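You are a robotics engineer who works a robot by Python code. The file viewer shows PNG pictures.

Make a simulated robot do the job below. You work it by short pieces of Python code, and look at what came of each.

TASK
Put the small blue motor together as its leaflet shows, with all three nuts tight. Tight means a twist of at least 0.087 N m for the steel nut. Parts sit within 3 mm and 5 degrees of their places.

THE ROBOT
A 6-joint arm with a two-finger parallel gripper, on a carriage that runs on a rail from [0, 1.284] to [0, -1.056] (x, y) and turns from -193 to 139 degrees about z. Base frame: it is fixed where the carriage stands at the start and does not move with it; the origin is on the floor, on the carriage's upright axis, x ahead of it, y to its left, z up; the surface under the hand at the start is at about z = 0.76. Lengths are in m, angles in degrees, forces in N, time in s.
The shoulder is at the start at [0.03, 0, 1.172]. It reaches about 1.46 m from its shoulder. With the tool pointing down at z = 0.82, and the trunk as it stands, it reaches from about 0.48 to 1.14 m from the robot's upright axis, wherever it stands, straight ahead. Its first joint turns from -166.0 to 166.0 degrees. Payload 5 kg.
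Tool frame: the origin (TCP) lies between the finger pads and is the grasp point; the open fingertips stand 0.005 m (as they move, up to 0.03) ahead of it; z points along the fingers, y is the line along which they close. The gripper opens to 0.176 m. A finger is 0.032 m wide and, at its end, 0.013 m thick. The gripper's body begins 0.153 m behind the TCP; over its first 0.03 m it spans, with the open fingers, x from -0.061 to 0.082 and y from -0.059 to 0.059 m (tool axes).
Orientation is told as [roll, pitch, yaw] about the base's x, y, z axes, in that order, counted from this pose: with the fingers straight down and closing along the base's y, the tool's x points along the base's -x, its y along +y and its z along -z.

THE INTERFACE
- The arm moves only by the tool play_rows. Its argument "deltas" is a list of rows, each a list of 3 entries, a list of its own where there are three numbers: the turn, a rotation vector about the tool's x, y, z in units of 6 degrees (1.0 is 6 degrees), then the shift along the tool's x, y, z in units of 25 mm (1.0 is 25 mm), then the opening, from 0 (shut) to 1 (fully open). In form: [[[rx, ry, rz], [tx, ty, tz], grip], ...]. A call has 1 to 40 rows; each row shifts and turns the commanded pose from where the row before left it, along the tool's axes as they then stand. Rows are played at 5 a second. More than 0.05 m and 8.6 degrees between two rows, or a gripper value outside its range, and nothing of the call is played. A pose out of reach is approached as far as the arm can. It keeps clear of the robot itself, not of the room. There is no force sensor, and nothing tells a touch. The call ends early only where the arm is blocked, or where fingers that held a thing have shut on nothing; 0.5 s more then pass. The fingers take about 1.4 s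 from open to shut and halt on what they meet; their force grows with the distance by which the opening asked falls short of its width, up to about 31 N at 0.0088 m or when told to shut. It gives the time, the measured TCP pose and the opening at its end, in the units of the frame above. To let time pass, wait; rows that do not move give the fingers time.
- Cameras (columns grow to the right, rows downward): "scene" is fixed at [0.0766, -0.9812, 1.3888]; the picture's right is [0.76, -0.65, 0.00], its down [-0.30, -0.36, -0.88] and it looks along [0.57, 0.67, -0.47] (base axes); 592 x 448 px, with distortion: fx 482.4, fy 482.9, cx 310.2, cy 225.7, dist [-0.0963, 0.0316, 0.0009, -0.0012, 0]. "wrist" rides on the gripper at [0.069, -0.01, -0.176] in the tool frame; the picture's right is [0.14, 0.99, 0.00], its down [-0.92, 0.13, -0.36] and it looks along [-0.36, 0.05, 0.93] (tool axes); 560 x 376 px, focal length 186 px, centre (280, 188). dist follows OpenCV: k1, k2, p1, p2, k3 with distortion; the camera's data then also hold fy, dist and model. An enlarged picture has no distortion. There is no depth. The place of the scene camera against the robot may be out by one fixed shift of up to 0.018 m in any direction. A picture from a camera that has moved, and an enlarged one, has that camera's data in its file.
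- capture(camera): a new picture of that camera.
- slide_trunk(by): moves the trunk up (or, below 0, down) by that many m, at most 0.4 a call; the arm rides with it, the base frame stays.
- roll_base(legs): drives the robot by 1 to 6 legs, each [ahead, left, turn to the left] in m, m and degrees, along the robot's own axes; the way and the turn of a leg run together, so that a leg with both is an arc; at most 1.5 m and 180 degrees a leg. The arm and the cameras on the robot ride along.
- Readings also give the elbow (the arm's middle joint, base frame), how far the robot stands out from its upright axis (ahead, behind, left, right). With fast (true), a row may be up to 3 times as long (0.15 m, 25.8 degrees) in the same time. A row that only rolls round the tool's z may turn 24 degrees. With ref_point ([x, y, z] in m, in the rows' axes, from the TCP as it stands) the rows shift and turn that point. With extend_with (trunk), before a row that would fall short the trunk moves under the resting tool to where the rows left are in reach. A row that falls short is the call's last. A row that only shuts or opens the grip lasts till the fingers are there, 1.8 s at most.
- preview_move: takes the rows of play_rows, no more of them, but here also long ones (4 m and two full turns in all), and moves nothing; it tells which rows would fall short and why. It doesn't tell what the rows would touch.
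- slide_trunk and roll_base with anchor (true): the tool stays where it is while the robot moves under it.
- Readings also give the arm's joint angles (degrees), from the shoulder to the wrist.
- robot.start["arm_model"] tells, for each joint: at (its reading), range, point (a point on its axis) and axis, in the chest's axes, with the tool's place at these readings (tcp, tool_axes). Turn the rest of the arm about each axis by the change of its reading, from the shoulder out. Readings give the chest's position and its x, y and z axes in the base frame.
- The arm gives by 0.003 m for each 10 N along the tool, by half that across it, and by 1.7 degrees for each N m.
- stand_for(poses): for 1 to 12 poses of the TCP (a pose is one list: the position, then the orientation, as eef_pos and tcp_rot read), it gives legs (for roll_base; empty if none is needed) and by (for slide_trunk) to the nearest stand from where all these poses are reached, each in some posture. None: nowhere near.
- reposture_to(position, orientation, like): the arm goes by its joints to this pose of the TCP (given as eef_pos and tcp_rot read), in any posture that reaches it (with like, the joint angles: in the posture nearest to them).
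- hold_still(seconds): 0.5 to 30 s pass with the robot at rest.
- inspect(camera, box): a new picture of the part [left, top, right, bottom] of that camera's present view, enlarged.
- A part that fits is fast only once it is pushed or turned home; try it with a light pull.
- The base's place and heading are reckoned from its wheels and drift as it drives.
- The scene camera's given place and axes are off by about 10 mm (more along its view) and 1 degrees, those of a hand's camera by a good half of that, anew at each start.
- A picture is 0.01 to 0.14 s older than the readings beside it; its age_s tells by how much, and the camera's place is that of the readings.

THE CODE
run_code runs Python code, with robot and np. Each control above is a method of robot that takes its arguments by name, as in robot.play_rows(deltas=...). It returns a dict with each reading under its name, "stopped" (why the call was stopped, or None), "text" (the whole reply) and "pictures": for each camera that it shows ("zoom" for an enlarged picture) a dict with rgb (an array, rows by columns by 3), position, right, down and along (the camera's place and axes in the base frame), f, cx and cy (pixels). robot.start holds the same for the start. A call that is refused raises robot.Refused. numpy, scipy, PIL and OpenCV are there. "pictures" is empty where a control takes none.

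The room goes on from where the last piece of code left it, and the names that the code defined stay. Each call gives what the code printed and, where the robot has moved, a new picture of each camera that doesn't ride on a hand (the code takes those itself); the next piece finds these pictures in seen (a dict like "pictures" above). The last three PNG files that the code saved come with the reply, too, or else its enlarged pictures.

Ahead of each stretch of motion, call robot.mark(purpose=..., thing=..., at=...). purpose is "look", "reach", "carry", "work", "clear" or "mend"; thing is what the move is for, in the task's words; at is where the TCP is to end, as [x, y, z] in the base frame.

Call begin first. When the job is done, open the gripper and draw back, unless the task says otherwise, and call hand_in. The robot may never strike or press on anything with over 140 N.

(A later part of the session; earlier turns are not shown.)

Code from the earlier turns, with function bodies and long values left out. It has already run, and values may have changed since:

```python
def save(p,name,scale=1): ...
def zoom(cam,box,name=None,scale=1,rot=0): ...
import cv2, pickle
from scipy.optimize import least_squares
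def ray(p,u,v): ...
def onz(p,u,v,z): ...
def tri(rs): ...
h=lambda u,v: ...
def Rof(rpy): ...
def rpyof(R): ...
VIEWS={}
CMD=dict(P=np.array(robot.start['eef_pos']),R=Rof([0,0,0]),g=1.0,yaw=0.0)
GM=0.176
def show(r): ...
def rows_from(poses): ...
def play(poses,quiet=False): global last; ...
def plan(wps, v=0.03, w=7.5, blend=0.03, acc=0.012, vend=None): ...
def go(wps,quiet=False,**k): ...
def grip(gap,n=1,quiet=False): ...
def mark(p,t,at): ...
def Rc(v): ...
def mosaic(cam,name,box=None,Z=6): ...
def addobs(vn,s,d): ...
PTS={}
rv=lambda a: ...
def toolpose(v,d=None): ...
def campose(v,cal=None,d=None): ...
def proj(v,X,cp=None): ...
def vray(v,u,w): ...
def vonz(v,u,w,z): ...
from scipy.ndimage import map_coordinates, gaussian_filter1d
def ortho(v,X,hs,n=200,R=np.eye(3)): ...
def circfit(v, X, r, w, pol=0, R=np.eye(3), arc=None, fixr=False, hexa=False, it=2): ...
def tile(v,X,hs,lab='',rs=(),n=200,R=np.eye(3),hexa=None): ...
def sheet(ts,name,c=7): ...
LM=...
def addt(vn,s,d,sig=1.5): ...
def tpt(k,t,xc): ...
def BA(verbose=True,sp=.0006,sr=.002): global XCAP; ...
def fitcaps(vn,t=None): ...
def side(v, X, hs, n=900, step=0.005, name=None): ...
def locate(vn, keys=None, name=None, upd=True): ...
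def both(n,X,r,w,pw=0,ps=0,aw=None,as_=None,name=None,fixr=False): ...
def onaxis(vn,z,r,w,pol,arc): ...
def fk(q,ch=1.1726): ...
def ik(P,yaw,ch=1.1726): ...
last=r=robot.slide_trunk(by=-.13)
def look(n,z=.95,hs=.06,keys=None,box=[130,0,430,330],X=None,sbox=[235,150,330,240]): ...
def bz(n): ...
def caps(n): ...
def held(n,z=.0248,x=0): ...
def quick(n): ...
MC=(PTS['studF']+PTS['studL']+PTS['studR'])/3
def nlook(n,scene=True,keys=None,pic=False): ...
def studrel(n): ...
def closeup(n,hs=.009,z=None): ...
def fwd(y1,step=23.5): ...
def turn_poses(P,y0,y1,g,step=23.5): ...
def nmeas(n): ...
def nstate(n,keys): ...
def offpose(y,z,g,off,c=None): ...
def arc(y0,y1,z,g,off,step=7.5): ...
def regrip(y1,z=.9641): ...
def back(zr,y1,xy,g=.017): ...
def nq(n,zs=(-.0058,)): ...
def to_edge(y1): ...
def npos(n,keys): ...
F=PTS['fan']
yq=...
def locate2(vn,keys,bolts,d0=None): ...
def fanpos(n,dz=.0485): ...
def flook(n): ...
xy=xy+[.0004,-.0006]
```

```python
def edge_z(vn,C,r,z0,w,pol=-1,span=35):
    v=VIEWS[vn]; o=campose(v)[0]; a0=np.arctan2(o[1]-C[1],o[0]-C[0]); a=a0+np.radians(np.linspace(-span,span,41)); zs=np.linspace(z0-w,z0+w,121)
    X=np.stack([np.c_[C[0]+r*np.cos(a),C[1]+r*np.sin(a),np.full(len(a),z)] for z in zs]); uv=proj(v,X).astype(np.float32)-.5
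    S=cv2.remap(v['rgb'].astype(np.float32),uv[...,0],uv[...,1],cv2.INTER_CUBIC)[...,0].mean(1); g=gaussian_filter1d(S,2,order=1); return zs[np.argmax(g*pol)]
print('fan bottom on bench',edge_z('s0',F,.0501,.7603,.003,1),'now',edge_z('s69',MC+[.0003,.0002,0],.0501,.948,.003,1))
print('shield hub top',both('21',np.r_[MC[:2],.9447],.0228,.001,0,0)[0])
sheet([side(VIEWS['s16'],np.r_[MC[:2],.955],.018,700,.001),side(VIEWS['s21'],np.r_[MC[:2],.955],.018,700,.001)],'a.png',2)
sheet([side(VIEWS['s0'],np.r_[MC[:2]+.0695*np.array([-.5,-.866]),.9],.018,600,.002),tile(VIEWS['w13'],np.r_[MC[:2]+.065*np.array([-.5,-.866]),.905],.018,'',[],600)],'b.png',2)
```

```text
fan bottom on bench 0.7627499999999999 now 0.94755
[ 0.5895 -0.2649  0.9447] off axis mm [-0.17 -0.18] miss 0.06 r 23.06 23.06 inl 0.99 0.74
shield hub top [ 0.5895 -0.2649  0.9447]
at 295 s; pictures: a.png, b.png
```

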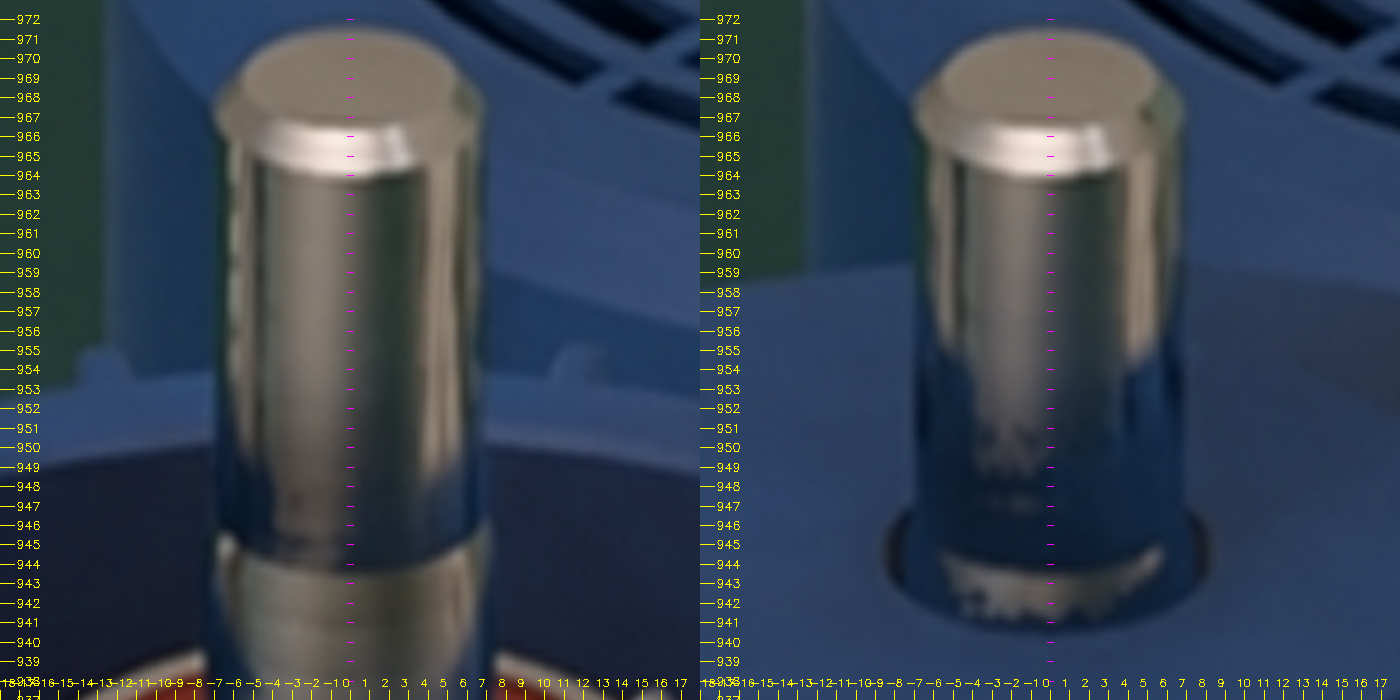

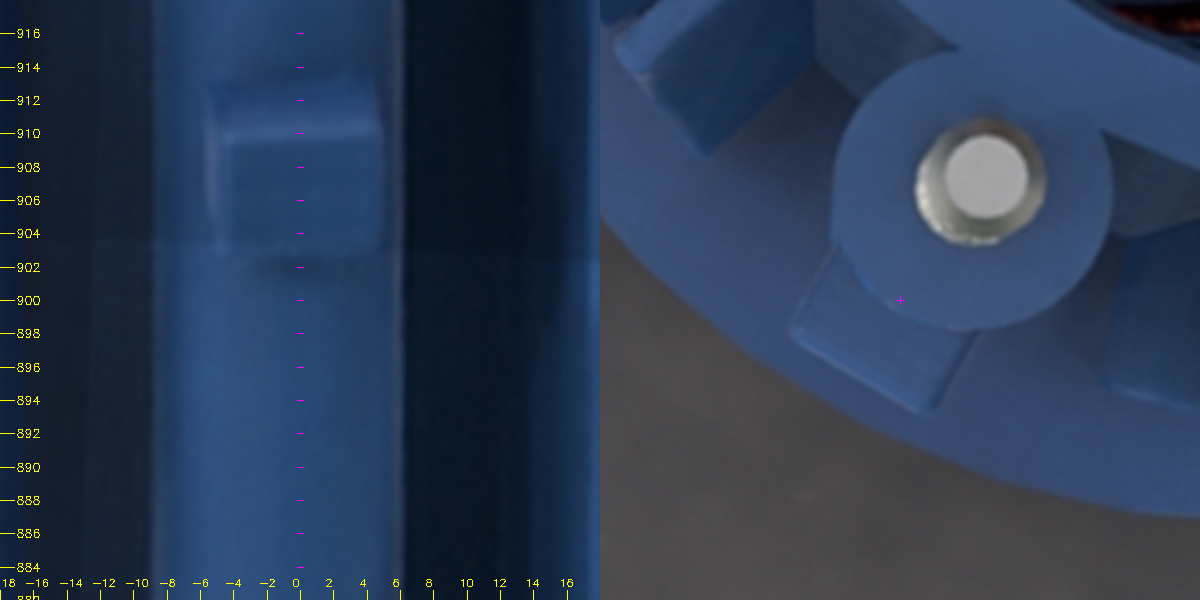

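```python
eb=vonz(VIEWS['w16'],110/.6,840/.6,.7603); print('bench back edge',eb,vonz(VIEWS['w16'],0,430/.6,.7603))
C=PTS['cowl']; yc=-140.
if eb[0]>.925:
    mark('clear','fan',np.r_[xy,1.04])
    r=play([(np.r_[xy,.9988],CMD['R'],0),(np.r_[xy,.9992],CMD['R'],.04/GM)],True)
    mark('reach','fan cowl',np.r_[C[:2],.822])
    r=go([(np.r_[xy,1.04],yq,.045),([.74,-.12,1.02],-135,.14),(np.r_[C[:2],.93],yc,.164),(np.r_[C[:2],.865],yc,.164)],blend=.025,vend=.003)
    v=mosaic('wrist','w72',[60,40,460,340]); save(v,'a.png',.5); locate2('w72',['cowl','wood'],[])
    P,R=toolpose(v); print(R.T@(C-P))
    s=mosaic('scene','s72',[235,130,360,250]); save(s,'b.png',1.4)
    print('fan bottom',edge_z('s72',MC+[.0003,.0002,0],.0501,.948,.003,1))
```

```text
bench back edge [0.9869 0.3324 0.7603] [0.9874 0.1602 0.7603]
t 299.9 pos [0.8171, -0.0417, 0.8614] rot [0.2, 0.0, -139.9] gap 0.1651 q [2.9, 38.9, 0.0, 100.0, -0.3, 41.0, 137.0] stopped None | err mm [-0.   1.6 -3.6]
w72 d [-0.74  3.17 -2.05 -0.41  2.04  5.86] {'cowl': 0.1, 'wood': 0.1}
[-0.0014  0.0029  0.0231]
fan bottom 0.94755
at 300 s; pictures: scene, a.png, b.png
```

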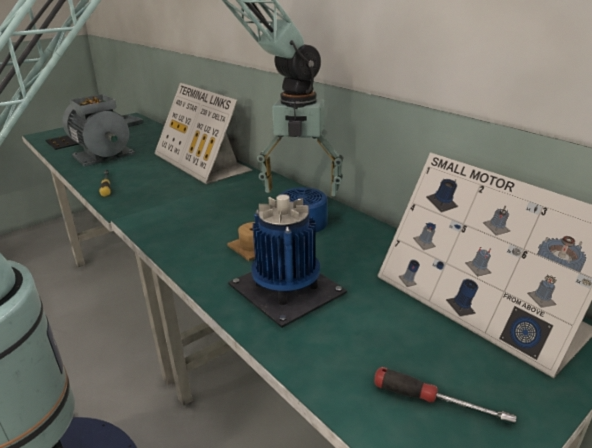

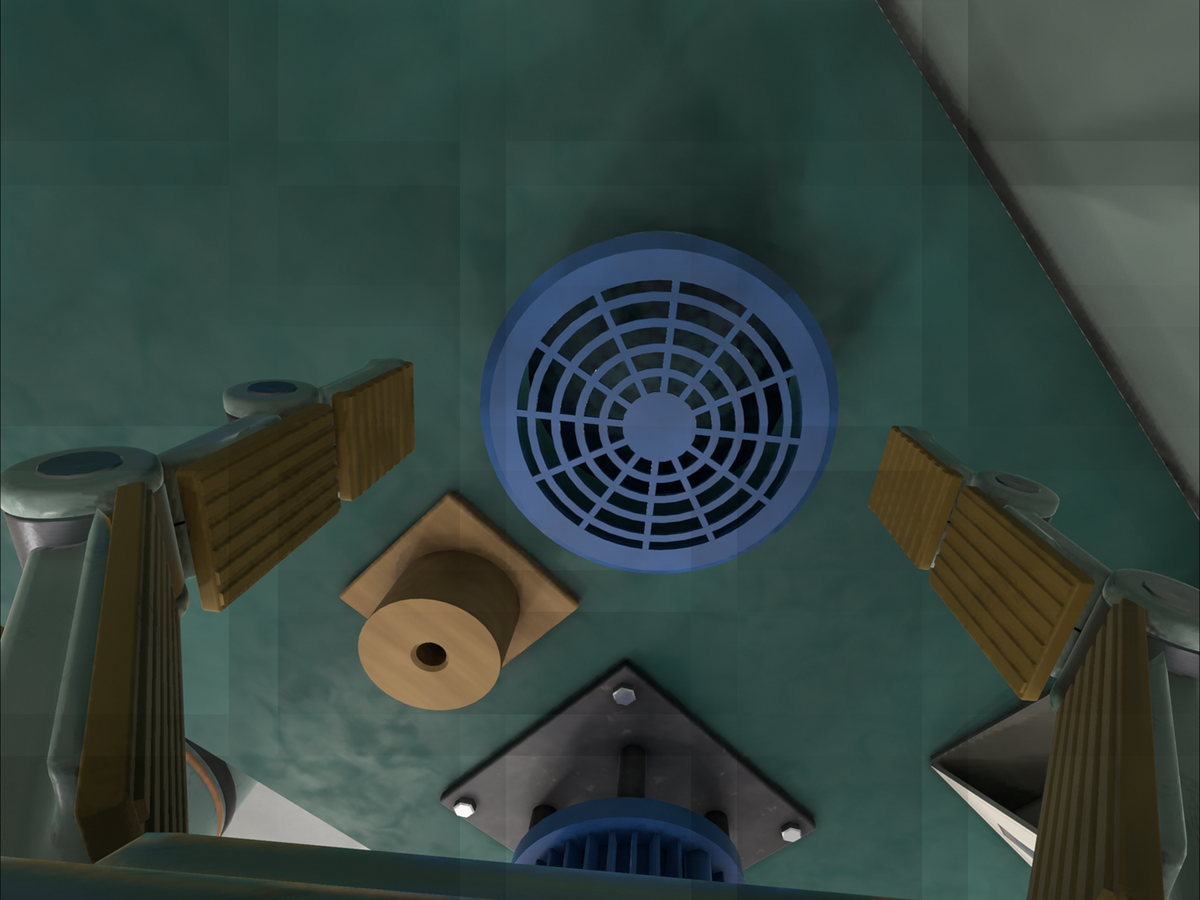

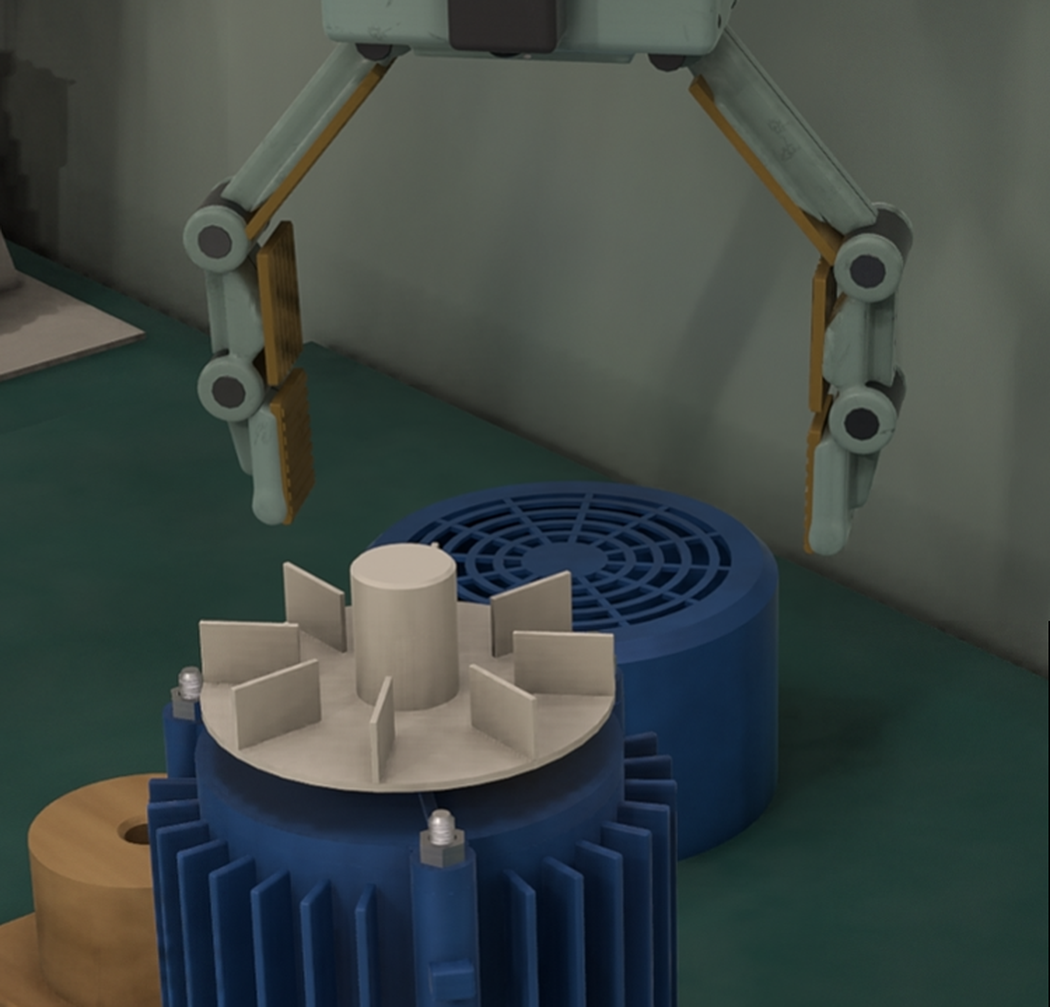

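```python
t=np.r_[C[:2]+[.0005,-.0026],.824]
r=go([(t+[0,0,.028],yc,.16),(t,yc,.152)],v=.012,acc=.005)
r=grip(.12)
if .132<r['finger_gap']<.143:
    mark('carry','fan cowl',np.r_[MC[:2],.972]); xy=MC[:2]+[.0006,-.0006]; yk=yc-11.5
    r=go([(np.r_[t[:2],.90],yc,.12),([.72,-.14,1.075],-146,.12),(np.r_[xy,1.078],yk,.12),(np.r_[xy,1.016],yk,.12)],blend=.03,vend=.003)
    v=mosaic('wrist','w73',[60,0,460,300]); save(v,'a.png',.5)
    s=mosaic('scene','s73',[235,150,335,290]); side(s,np.r_[MC[:2],.95],.095,950,.005,'b.png')
```

```text
t 301.6 pos [0.8163, -0.0441, 0.8211] rot [0.1, -0.1, -139.9] gap 0.1538 q [3.2, 41.6, 0.0, 100.7, -0.3, 37.7, 136.8] stopped None | err mm [-1.3  1.8 -2.9]
t 302.3 pos [0.8164, -0.0442, 0.8212] rot [0.1, -0.1, -139.9] gap 0.1376 q [3.2, 41.6, 0.0, 100.7, -0.2, 37.7, 136.7] stopped None | err mm [-1.2  1.7 -2.8]
t 306.6 pos [0.5917, -0.2626, 1.0127] rot [0.0, -0.1, -151.4] gap 0.1376 q [25.1, 18.8, 0.0, 115.5, -0.2, 45.7, 126.3] stopped None | err mm [ 1.4  2.7 -3.3]
at 307 s; pictures: scene, a.png, b.png
```

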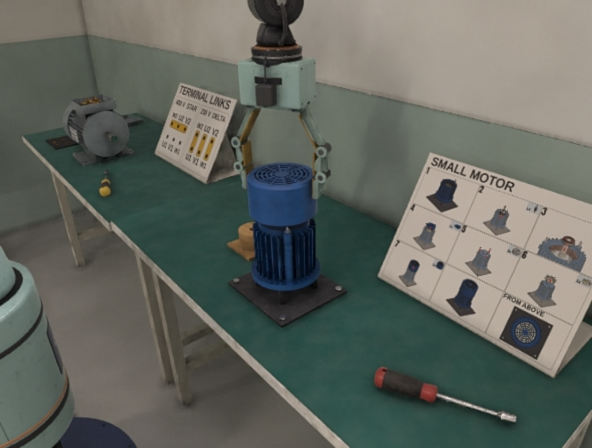

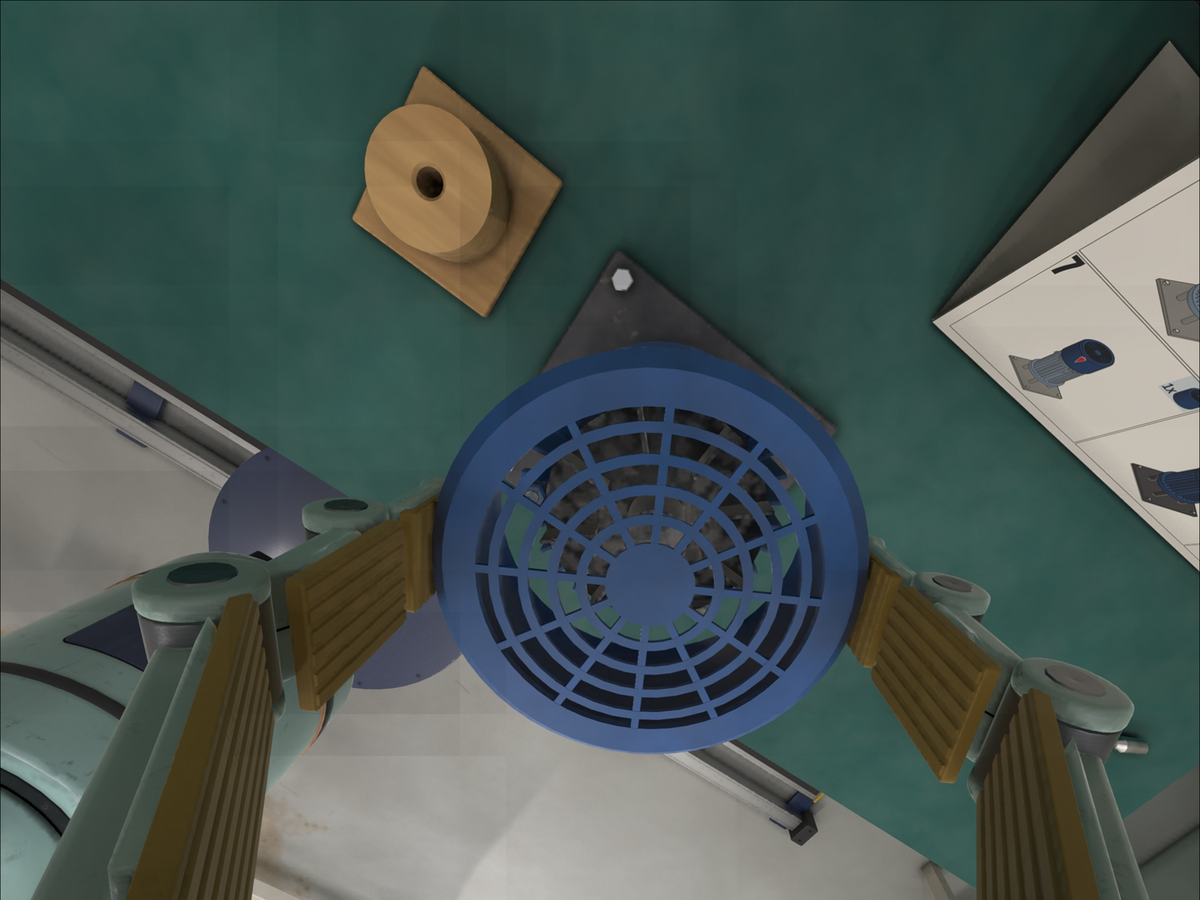

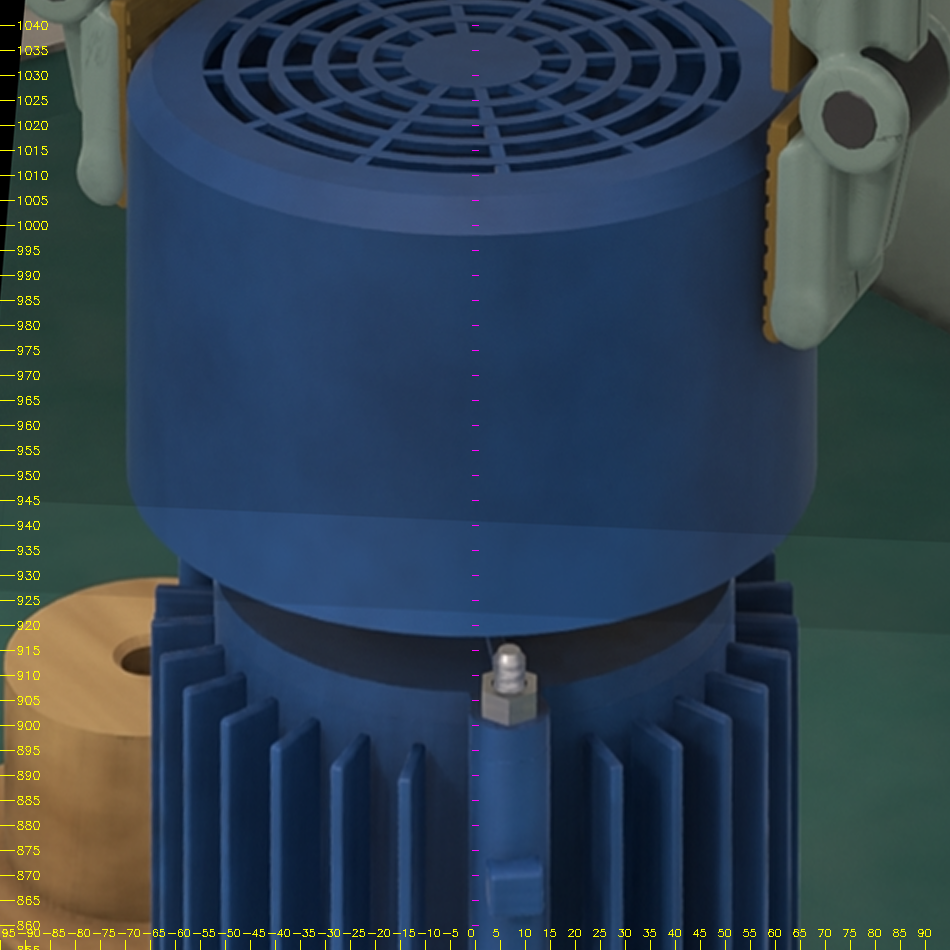

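```python
# extra landmarks: patches on the leaflet, tied to earlier well-located views
def match(vr,v,X,R,hs=.02,n=160):
    a=cv2.cvtColor(ortho(vr,X,hs,n,R),cv2.COLOR_RGB2GRAY).astype(np.float32); b=cv2.cvtColor(ortho(v,X,hs*1.5,int(n*1.5),R),cv2.COLOR_RGB2GRAY).astype(np.float32)
    m=cv2.matchTemplate(b,a,cv2.TM_CCOEFF_NORMED); _,sc,_,(i,j)=cv2.minMaxLoc(m[1:-1,1:-1]); i+=1;j+=1
    q=lambda l,c,r:.5*(l-r)/(l-2*c+r); dx=i+q(*m[j,i-1:i+2])-n/4; dy=j+q(*m[j-1:j+2,i])-n/4
    return proj(v,X+R@np.array([dx,-dy,0])*2*hs/n),sc
A=tri([vray(VIEWS['w67'],990/.5,442/.5),vray(VIEWS['w2'],331/.66,490/.66),vray(VIEWS['w21'],256/.6,493/.6),vray(VIEWS['w1'],631/.66,571/.66)])[0]
Bm=tri([vray(VIEWS['w67'],1081/.5,525/.5),vray(VIEWS['w2'],175/.66,454/.66),vray(VIEWS['w21'],72/.6,389/.6),vray(VIEWS['w1'],528/.66,595/.66)])[0]
D7=tri([vray(VIEWS['w67'],1114/.5,447/.5),vray(VIEWS['w2'],216/.66,556/.66),vray(VIEWS['w1'],584/.66,663/.66)])[0]
up=np.array([Bm[0]-A[0],0,Bm[2]-A[2]]); up/=np.linalg.norm(up); RL=np.array([[0,-1,0],up,np.cross([0,-1,0],up)]).T; print(A,Bm,D7)
PAT=[]
for X,R in((A,RL),(Bm,RL),(D7,RL),(PTS['bolt4'],np.eye(3)),(PTS['wood'],np.eye(3))):
    hs=.012 if X is PTS['bolt4'] else .02
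    for it in range(2):
        ms=[(n,)+match(VIEWS['w67'],VIEWS[n],X,R,hs) for n in('w1','w2','w5','w21','w26','w42')]
        X,e=tri([vray(VIEWS['w67'],*proj(VIEWS['w67'],X))]+[vray(VIEWS[n],*uv) for n,uv,sc in ms if sc>.85]); 
    print(X,[float(a) for a in e]); PAT.append((X,R,hs))
def locate3(vn):
    v=VIEWS[vn]; v['d']=np.r_[0,.001,last['eef_pos'][2]-CMD['P'][2]+.0016,0,0,.003]
    for it in range(3):
        ms=[(X,)+match(VIEWS['w67'],v,X,R,hs) for X,R,hs in PAT[:4]]; f=circfit(v,PTS['wood'],*LM['wood']); ms.append((PTS['wood'],f['uv'],f['inl']))
        X=np.array([m[0] for m in ms if m[2]>.75]);U=np.array([m[1] for m in ms if m[2]>.75])
        s=least_squares(lambda d:np.r_[((proj(v,X,campose(v,None,d))-U)/.5).ravel(),d[:3]/np.array([.002,.002,.005]),d[3:]/.004],v['d'],x_scale=.001,loss='soft_l1',f_scale=2); v['d']=s.x
    print(vn,'d',np.round(s.x*1e3,2),np.round(s.fun[:-6]*.5,1),'sd',np.round(1e3*np.sqrt(np.diag(np.linalg.inv(s.jac.T@s.jac))),2))
def cowlpos(n):
    locate3('w'+n); P,R=toolpose(VIEWS['w'+n]); Y=P+R@[0,0,-.0178]
    for it in range(2): Y,t1=both(n,Y,.054,.002 if it==0 else .001,0,1)
    print('in tool',R.T@(Y-P)*1e3,'bottom edge z',edge_z('s'+n,Y,.069,Y[2]-.08,.004,1)); sheet(t1,'c.png',2); return Y
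Y=cowlpos('73')
```

```text
[ 0.7744 -0.3678  0.7632] [ 0.7998 -0.4425  0.8113] [ 0.8182 -0.3816  0.8384]
[ 0.7732 -0.3673  0.7653] [0.28, 0.1, 0.1, 0.05, 0.09, 0.2]
code88:6: RuntimeWarning: invalid value encountered in scalar divide
  q=lambda l,c,r:.5*(l-r)/(l-2*c+r); dx=i+q(*m[j,i-1:i+2])-n/4; dy=j+q(*m[j-1:j+2,i])-n/4
[ 0.7993 -0.4426  0.8113] [0.24, 0.18, 0.05, 0.08, 0.04, 0.08]
[ 0.8165 -0.3805  0.8411] [0.21, 0.14, 0.14, 0.08, 0.1, 0.06]
[ 0.6658 -0.179   0.7734] [0.12, 0.11, 0.02]
[ 0.6395 -0.0641  0.8114] [0.04, 0.04, 0.03, 0.02]
w73 d [ 0.32  2.62 -1.64 -0.96  0.28  5.84] [ 0.   0.1  0.1 -0.  -0.1 -0.1 -0.2  0.   0.1 -0. ] sd [0.51 0.6  0.36 2.01 2.19 0.51]
[ 0.5906 -0.2626  1.0321] off axis mm [0.93 2.14] miss 0.12 r 53.72 53.85 inl 0.96 0.83
[ 0.5906 -0.2626  1.0321] off axis mm [0.92 2.13] miss 0.13 r 53.74 53.86 inl 0.98 0.81
in tool [  0.048   -0.0904 -17.7665] bottom edge z 0.9528577022413227
at 307 s; pictures: c.png
```

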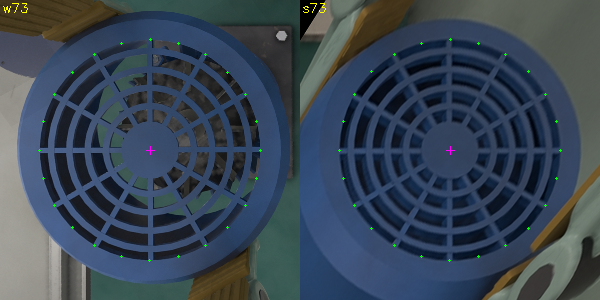

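```python
def clook(n):
    v=mosaic('wrist','w'+n,[170,10,460,260]); s=mosaic('scene','s'+n,[235,150,335,290]); side(s,np.r_[MC[:2],.94],.095,950,.005,'b.png'); return cowlpos(n)
xy=xy+[-.0007,-.0018]
r=go([(np.r_[xy,1.009],yk,.12),(np.r_[xy,1.001],yk,.12)],v=.004,acc=.002)
Y=clook('74')
```

```text
t 308.2 pos [0.5877, -0.2663, 0.9968] rot [0.0, -0.2, -151.4] gap 0.1376 q [25.4, 19.7, 0.0, 116.5, -0.2, 43.9, 126.1] stopped None | err mm [-1.9  0.8 -4.2]
w74 d [-0.97  1.73 -2.39 -1.33  2.29  5.62] [ 0.1  0.1  0.  -0.  -0.1 -0.1 -0.1  0.1  0.  -0. ] sd [0.47 0.54 0.35 1.88 2.16 0.5 ]
[ 0.5886 -0.2653  1.0162] off axis mm [-1.14 -0.56] miss 0.16 r 53.74 53.85 inl 0.95 0.81
[ 0.5886 -0.2653  1.0162] off axis mm [-1.14 -0.56] miss 0.15 r 53.82 53.89 inl 0.95 0.75
in tool [ -0.0613  -0.1298 -17.5937] bottom edge z 0.9369375822801589
at 308 s; pictures: scene, b.png, c.png
```

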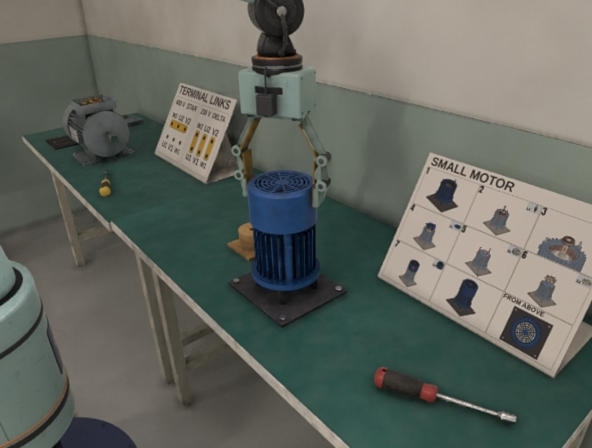

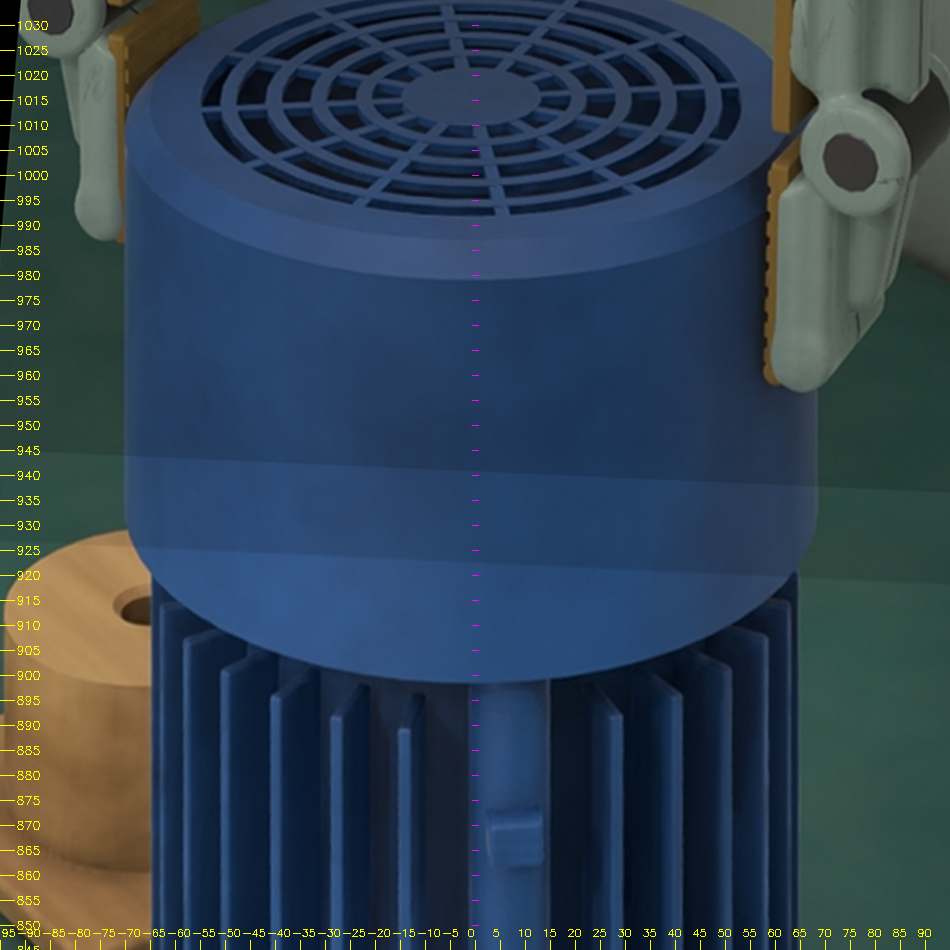

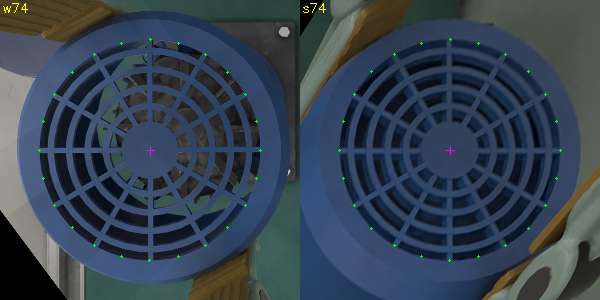

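```python
xy=xy+[.0006,.0003]
r=go([(np.r_[xy,1.0005],yk,.12),(np.r_[xy,.987],yk,.12)],v=.0025,acc=.0007,vend=.001)
Y=clook('75')
```

```text
t 310.1 pos [0.59, -0.2659, 0.9841] rot [0.0, -0.2, -151.4] gap 0.1376 q [25.3, 20.5, 0.0, 117.2, -0.2, 42.4, 126.1] stopped None | err mm [-0.2  0.9 -2.9]
w75 d [-0.72  1.94 -1.56 -1.37  2.02  5.75] [ 0.   0.1  0.  -0.  -0.  -0.1 -0.1  0.1  0.  -0. ] sd [0.43 0.5  0.34 1.79 2.1  0.49]
[ 0.5894 -0.2648  1.0029] off axis mm [-0.33 -0.08] miss 0.15 r 53.74 53.82 inl 0.87 0.73
[ 0.5894 -0.2648  1.0029] off axis mm [-0.33 -0.08] miss 0.15 r 53.86 53.88 inl 0.9 0.72
in tool [ -0.1097  -0.1162 -17.4655] bottom edge z 0.9236346076419164
at 310 s; pictures: scene, b.png, c.png
```

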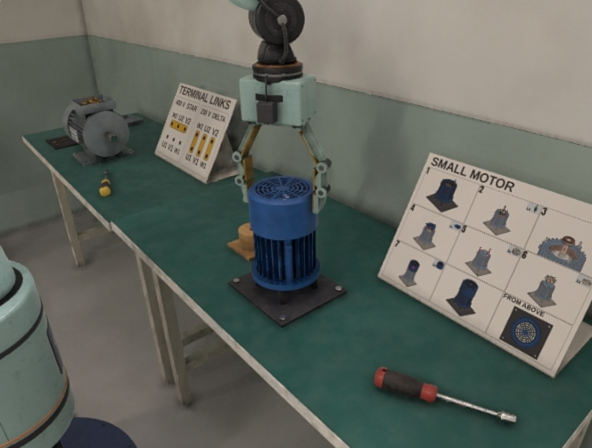

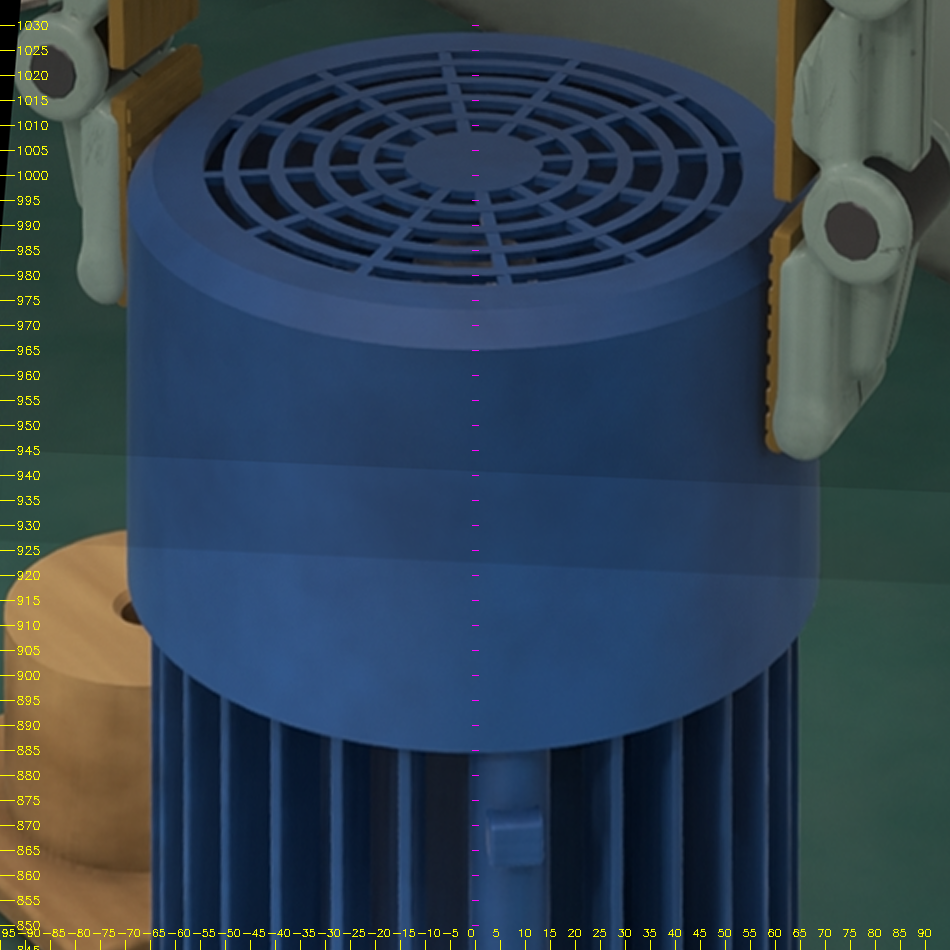

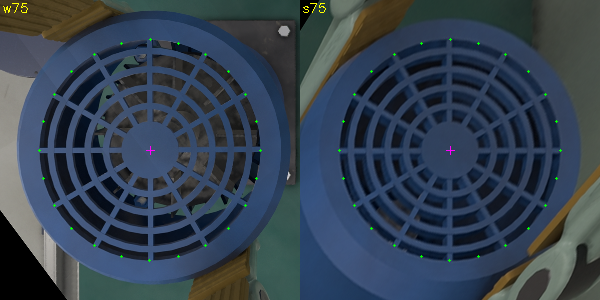

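```python
xy=xy+[.0002,0]
mark('work','fan cowl',np.r_[xy,.972])
r=go([(np.r_[xy,.9672],yk,.12)],v=.003,acc=.0012,vend=.001)
Y=clook('76')
side(VIEWS['s76'],np.r_[MC[:2]+.0695*np.array([-.5,-.866]),.91],.018,600,.002,'a.png');
```

```text
t 312.0 pos [0.5891, -0.2661, 0.9718] rot [0.1, -0.1, -151.4] gap 0.1376 q [25.3, 21.4, 0.0, 117.9, -0.2, 40.8, 126.2] stopped None | err mm [-1.3  0.7  4.6]
w76 d [-0.65  1.89  5.5  -2.46  0.82  5.68] [ 0.   0.1  0.1 -0.  -0.  -0.1 -0.2  0.   0.1 -0. ] sd [0.39 0.46 0.32 1.72 2.02 0.47]
[ 0.5896 -0.2649  0.9901] off axis mm [-0.13 -0.15] miss 0.2 r 53.74 53.84 inl 0.89 0.78
[ 0.5896 -0.2649  0.9901] off axis mm [-0.13 -0.15] miss 0.2 r 53.87 53.9 inl 0.9 0.8
in tool [ -0.1623  -0.1112 -17.4407] bottom edge z 0.9108025956029433
at 312 s; pictures: scene, b.png, c.png, a.png
```

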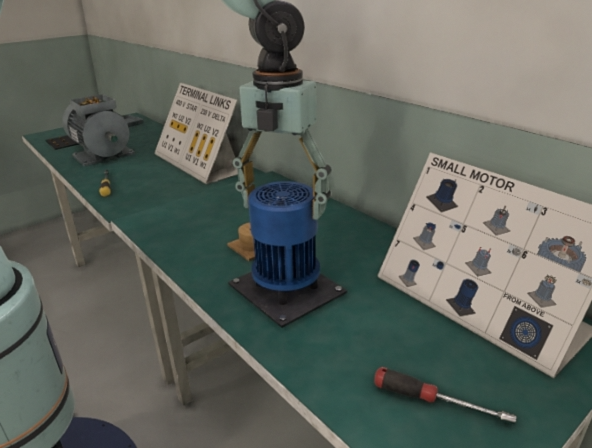

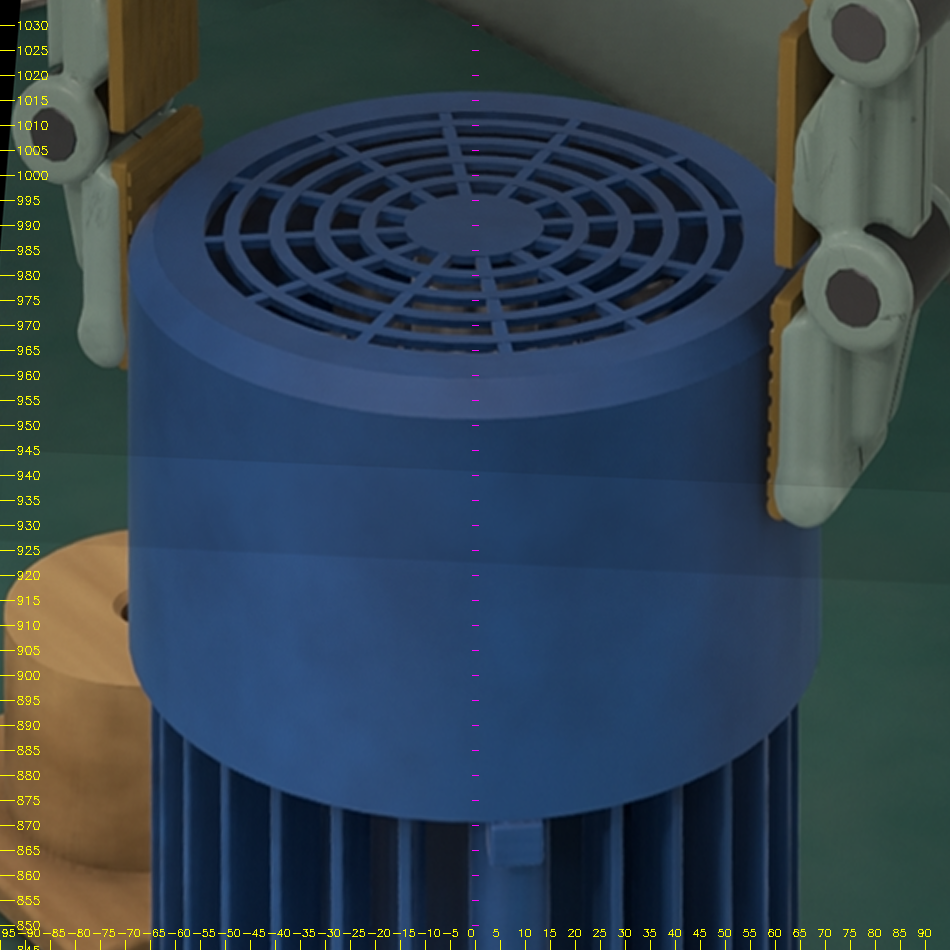

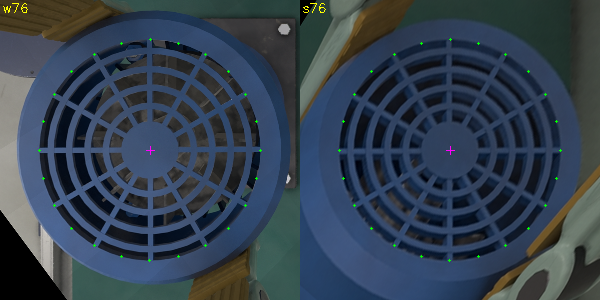

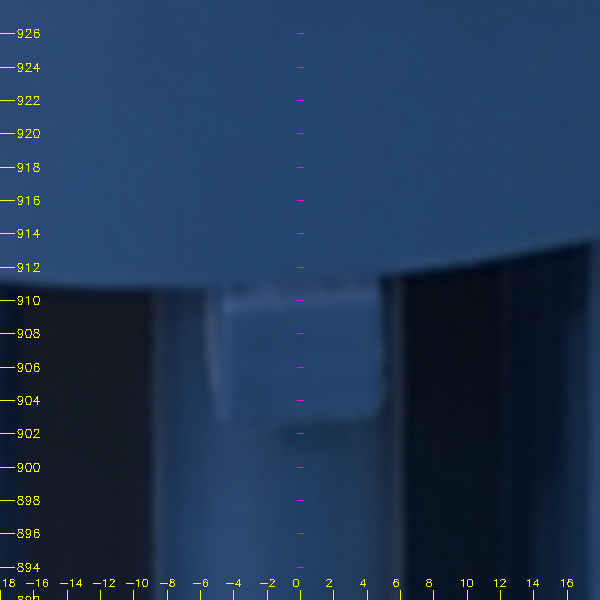

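```python
r=go([(np.r_[xy,.9759],yk,.12)],v=.002,acc=.0008)
Y=clook('77')
```

```text
t 313.5 pos [0.5891, -0.2661, 0.9718] rot [0.1, -0.1, -151.4] gap 0.1376 q [25.3, 21.3, 0.0, 117.9, -0.2, 40.8, 126.2] stopped None | err mm [-1.3  0.7 -4.1]
w77 d [-0.59  1.82 -3.1  -2.17  1.06  5.76] [ 0.   0.1  0.1 -0.  -0.1 -0.1 -0.1 -0.   0.   0. ] sd [0.39 0.46 0.32 1.71 2.02 0.47]
[ 0.5896 -0.2649  0.9901] off axis mm [-0.12 -0.2 ] miss 0.23 r 53.73 53.83 inl 0.9 0.78
[ 0.5896 -0.2649  0.9902] off axis mm [-0.12 -0.2 ] miss 0.24 r 53.88 53.89 inl 0.92 0.83
in tool [ -0.2001  -0.163  -17.3504] bottom edge z 0.9108200038639576
at 314 s; pictures: scene, b.png, c.png
```

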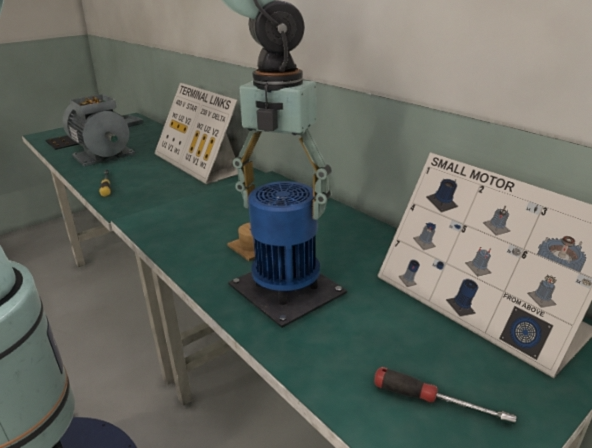

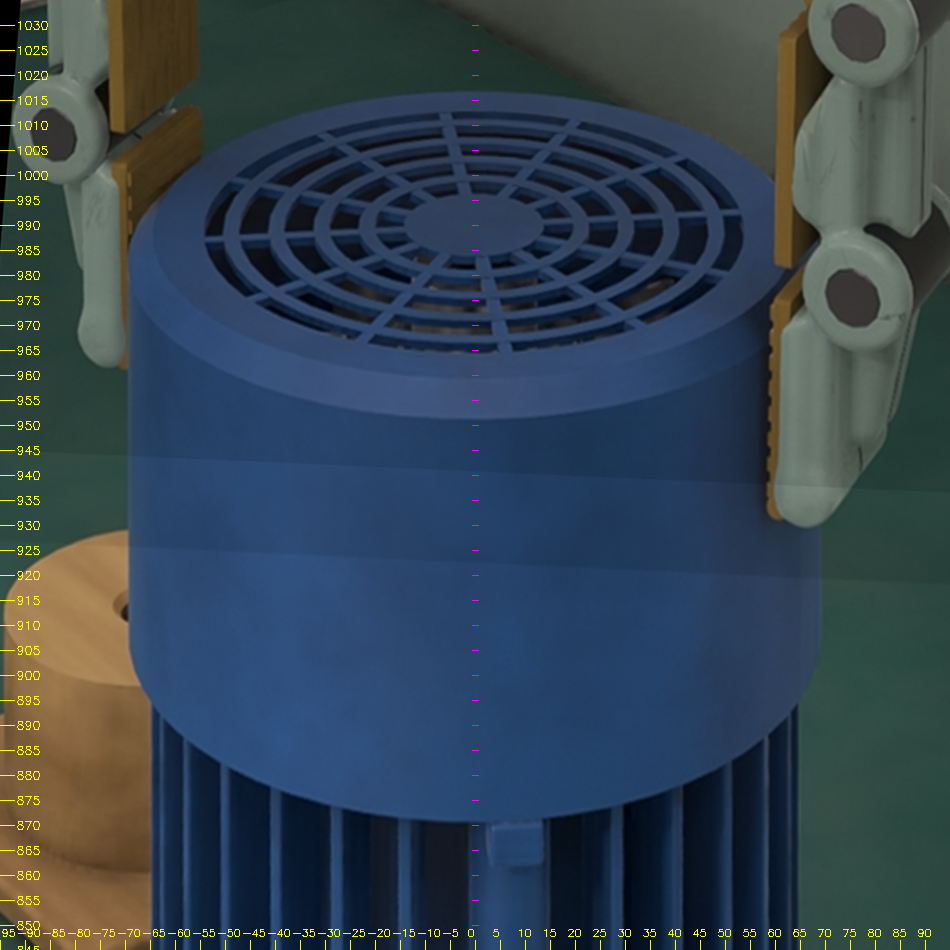

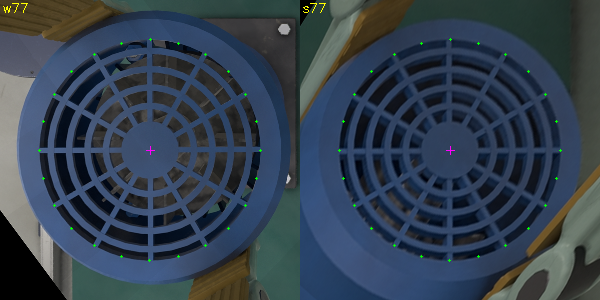

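```python
for n in('10','11','12','13','14','15'):
    v=VIEWS['w'+n]; locate('w'+n,['nutA','nutB','nutC','fan','studF','cowl','ear3'],upd=False)
zb={'10':.964,'11':.9318,'12':.9337,'13':.9345,'14':.9318,'15':.9326}
ts=[]
for n in zb:
    v=VIEWS['w'+n]
    a=circfit(v,np.r_[MC[:2],.969],.00553,.0009,-1,it=3); b=circfit(v,np.r_[MC[:2],zb[n]],.0151,.001,(-.3,1,0),it=3,arc=[(90,380)]); b2=circfit(v,b['X'],.0108,.0008,(.3,-1,0),it=3,arc=[(110,360)])
    c=circfit(v,np.r_[MC[:2],.907],.0254,.0009,-1,arc=[(175,295)],it=3)
    out=[]
    for q in(b,b2):
        s=(zb[n]-.907)/(.969-.907); e=(q['X']-(c['X']+(a['X']-c['X'])*s))[:2]; e2=(q['X']-a['X'])[:2]
        out.append((round(e@[.8,-.6]*1e3,3),round(e2@[.8,-.6]*1e3,3),round(e2@[.6,.8]*1e3,3),round(q['r']*1e3,2),round(q['inl'],2)))
    print(n,'top',np.round((a['X']-MC)[:2]*1e3,3),round(a['inl'],2),'ring',np.round((c['X']-MC)[:2]*1e3,2),round(c['r']*1e3,2),round(c['inl'],2),[tuple(map(float,o)) for o in out])
    ts.append(tile(v,b['X'],.013,n,[],400))
sheet(ts,'a.png',3)
zb.update({'16':.9318,'17':.9318,'8':None,'21':None}); ts=[]
for n in zb:
    v=VIEWS['s'+n]; a=circfit(v,np.r_[MC[:2],.969],.00553,.0009,0,it=3); print(n,'shaft lat/depth',np.round(np.array([[.807,-.59],[.59,.807]])@(a['X']-MC)[:2]*1e3,3),round(a['inl'],2),end=' ')
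    if zb[n]:
        b=circfit(v,np.r_[MC[:2],zb[n]],.0151,.001,(-.3,1,0),it=3,arc=[(110,360)]); print('bearing',np.round(np.array([[.807,-.59],[.59,.807]])@(b['X']-MC)[:2]*1e3,3),round(b['inl'],2),end='')
    print()
sheet([side(VIEWS['s'+n],np.r_[MC[:2],.93],.02,500,.002) for n in('11','14','16','12','15','17')],'b.png',3)
```

```text
w10 d [-0.01 -0.36 -0.31 -1.31 -1.79 -2.86] {'nutA': 0.1, 'nutB': 0.1, 'nutC': 0.1, 'fan': 0.1, 'studF': 0.1, 'ear3': 0.0}
w11 d [ 0.05 -0.3   6.37 -1.78 -2.24 -2.76] {'nutA': 0.0, 'nutB': 0.1, 'nutC': 0.0, 'fan': 0.1, 'studF': 0.0, 'ear3': 0.0}
w12 d [ 0.02  0.18 -0.07 -2.12 -3.92 -2.41] {'nutA': 0.1, 'nutB': 0.1, 'nutC': 0.1, 'fan': 0.1, 'studF': 0.1, 'ear3': 0.0}
w13 d [ 0.02 -0.08  0.99 -1.43 -2.03 -2.75] {'nutA': 0.1, 'nutB': 0.2, 'nutC': 0.1, 'fan': 0.1, 'studF': 0.0, 'ear3': 0.1}
w14 d [ 0.05 -0.02  6.46 -4.45 -5.21 -2.4 ] {'nutA': 0.0, 'nutB': 0.1, 'nutC': 0.0, 'fan': 0.1, 'studF': 0.1, 'ear3': 0.0}
w15 d [-0.46  0.56  0.06 -3.08 -4.   -2.68] {'nutA': 0.0, 'nutB': 0.1, 'nutC': 0.0, 'fan': 0.1, 'studF': 0.1, 'ear3': 0.0}
10 top [0.216 0.093] 0.98 ring [0.48 0.19] 25.85 0.75 [(-0.563, -0.551, -0.407, 15.07, 1.0), (-0.534, -0.522, -0.299, 10.88, 1.0)]
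11 top [0.149 0.049] 0.98 ring [-0.07 -0.13] 25.25 0.95 [(-0.015, -0.056, -0.15, 15.08, 1.0), (0.004, -0.038, -0.039, 10.88, 1.0)]
12 top [0.062 0.209] 1.0 ring [-0.23 -0.1 ] 25.14 0.95 [(-0.132, -0.157, 0.157, 15.08, 1.0), (-0.111, -0.136, 0.268, 10.88, 1.0)]
13 top [0.166 0.057] 0.97 ring [-0.15 -0.2 ] 25.14 0.98 [(-0.048, -0.103, -0.133, 15.09, 1.0), (-0.024, -0.08, -0.059, 10.88, 1.0)]
14 top [0.184 0.07 ] 0.95 ring [-0.01 -0.06] 25.32 0.97 [(0.035, -0.01, -0.196, 15.07, 1.0), (0.051, 0.006, -0.106, 10.88, 1.0)]
15 top [-0.426  0.644] 1.0 ring [-0.48  0.13] 25.16 0.97 [(-0.119, 0.036, -0.128, 15.08, 1.0), (-0.13, 0.024, -0.031, 10.87, 1.0)]
10 shaft lat/depth [0.017 0.091] 0.58 bearing [-0.552 -0.381] 0.86
11 shaft lat/depth [-0.033 -0.108] 0.68 bearing [-0.06  -0.069] 0.83
12 shaft lat/depth [-0.168 -0.037] 0.75 bearing [-0.335  0.257] 0.88
13 shaft lat/depth [-0.041 -0.164] 0.72 bearing [-0.124  0.049] 0.94
14 shaft lat/depth [-0.046 -0.168] 0.68 bearing [-0.008 -0.127] 0.83
15 shaft lat/depth [-0.864  0.126] 0.74 bearing [-0.817  0.131] 0.88
16 shaft lat/depth [-0.054 -0.052] 0.81 bearing [-0.23   0.179] 0.88
17 shaft lat/depth [-0.033  0.443] 0.46 bearing [-0.223  0.153] 0.92
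8 shaft lat/depth [ 0.036 -0.501] 0.69 
21 shaft lat/depth [-0.055 -0.102] 0.76
at 314 s; pictures: a.png, b.png
```

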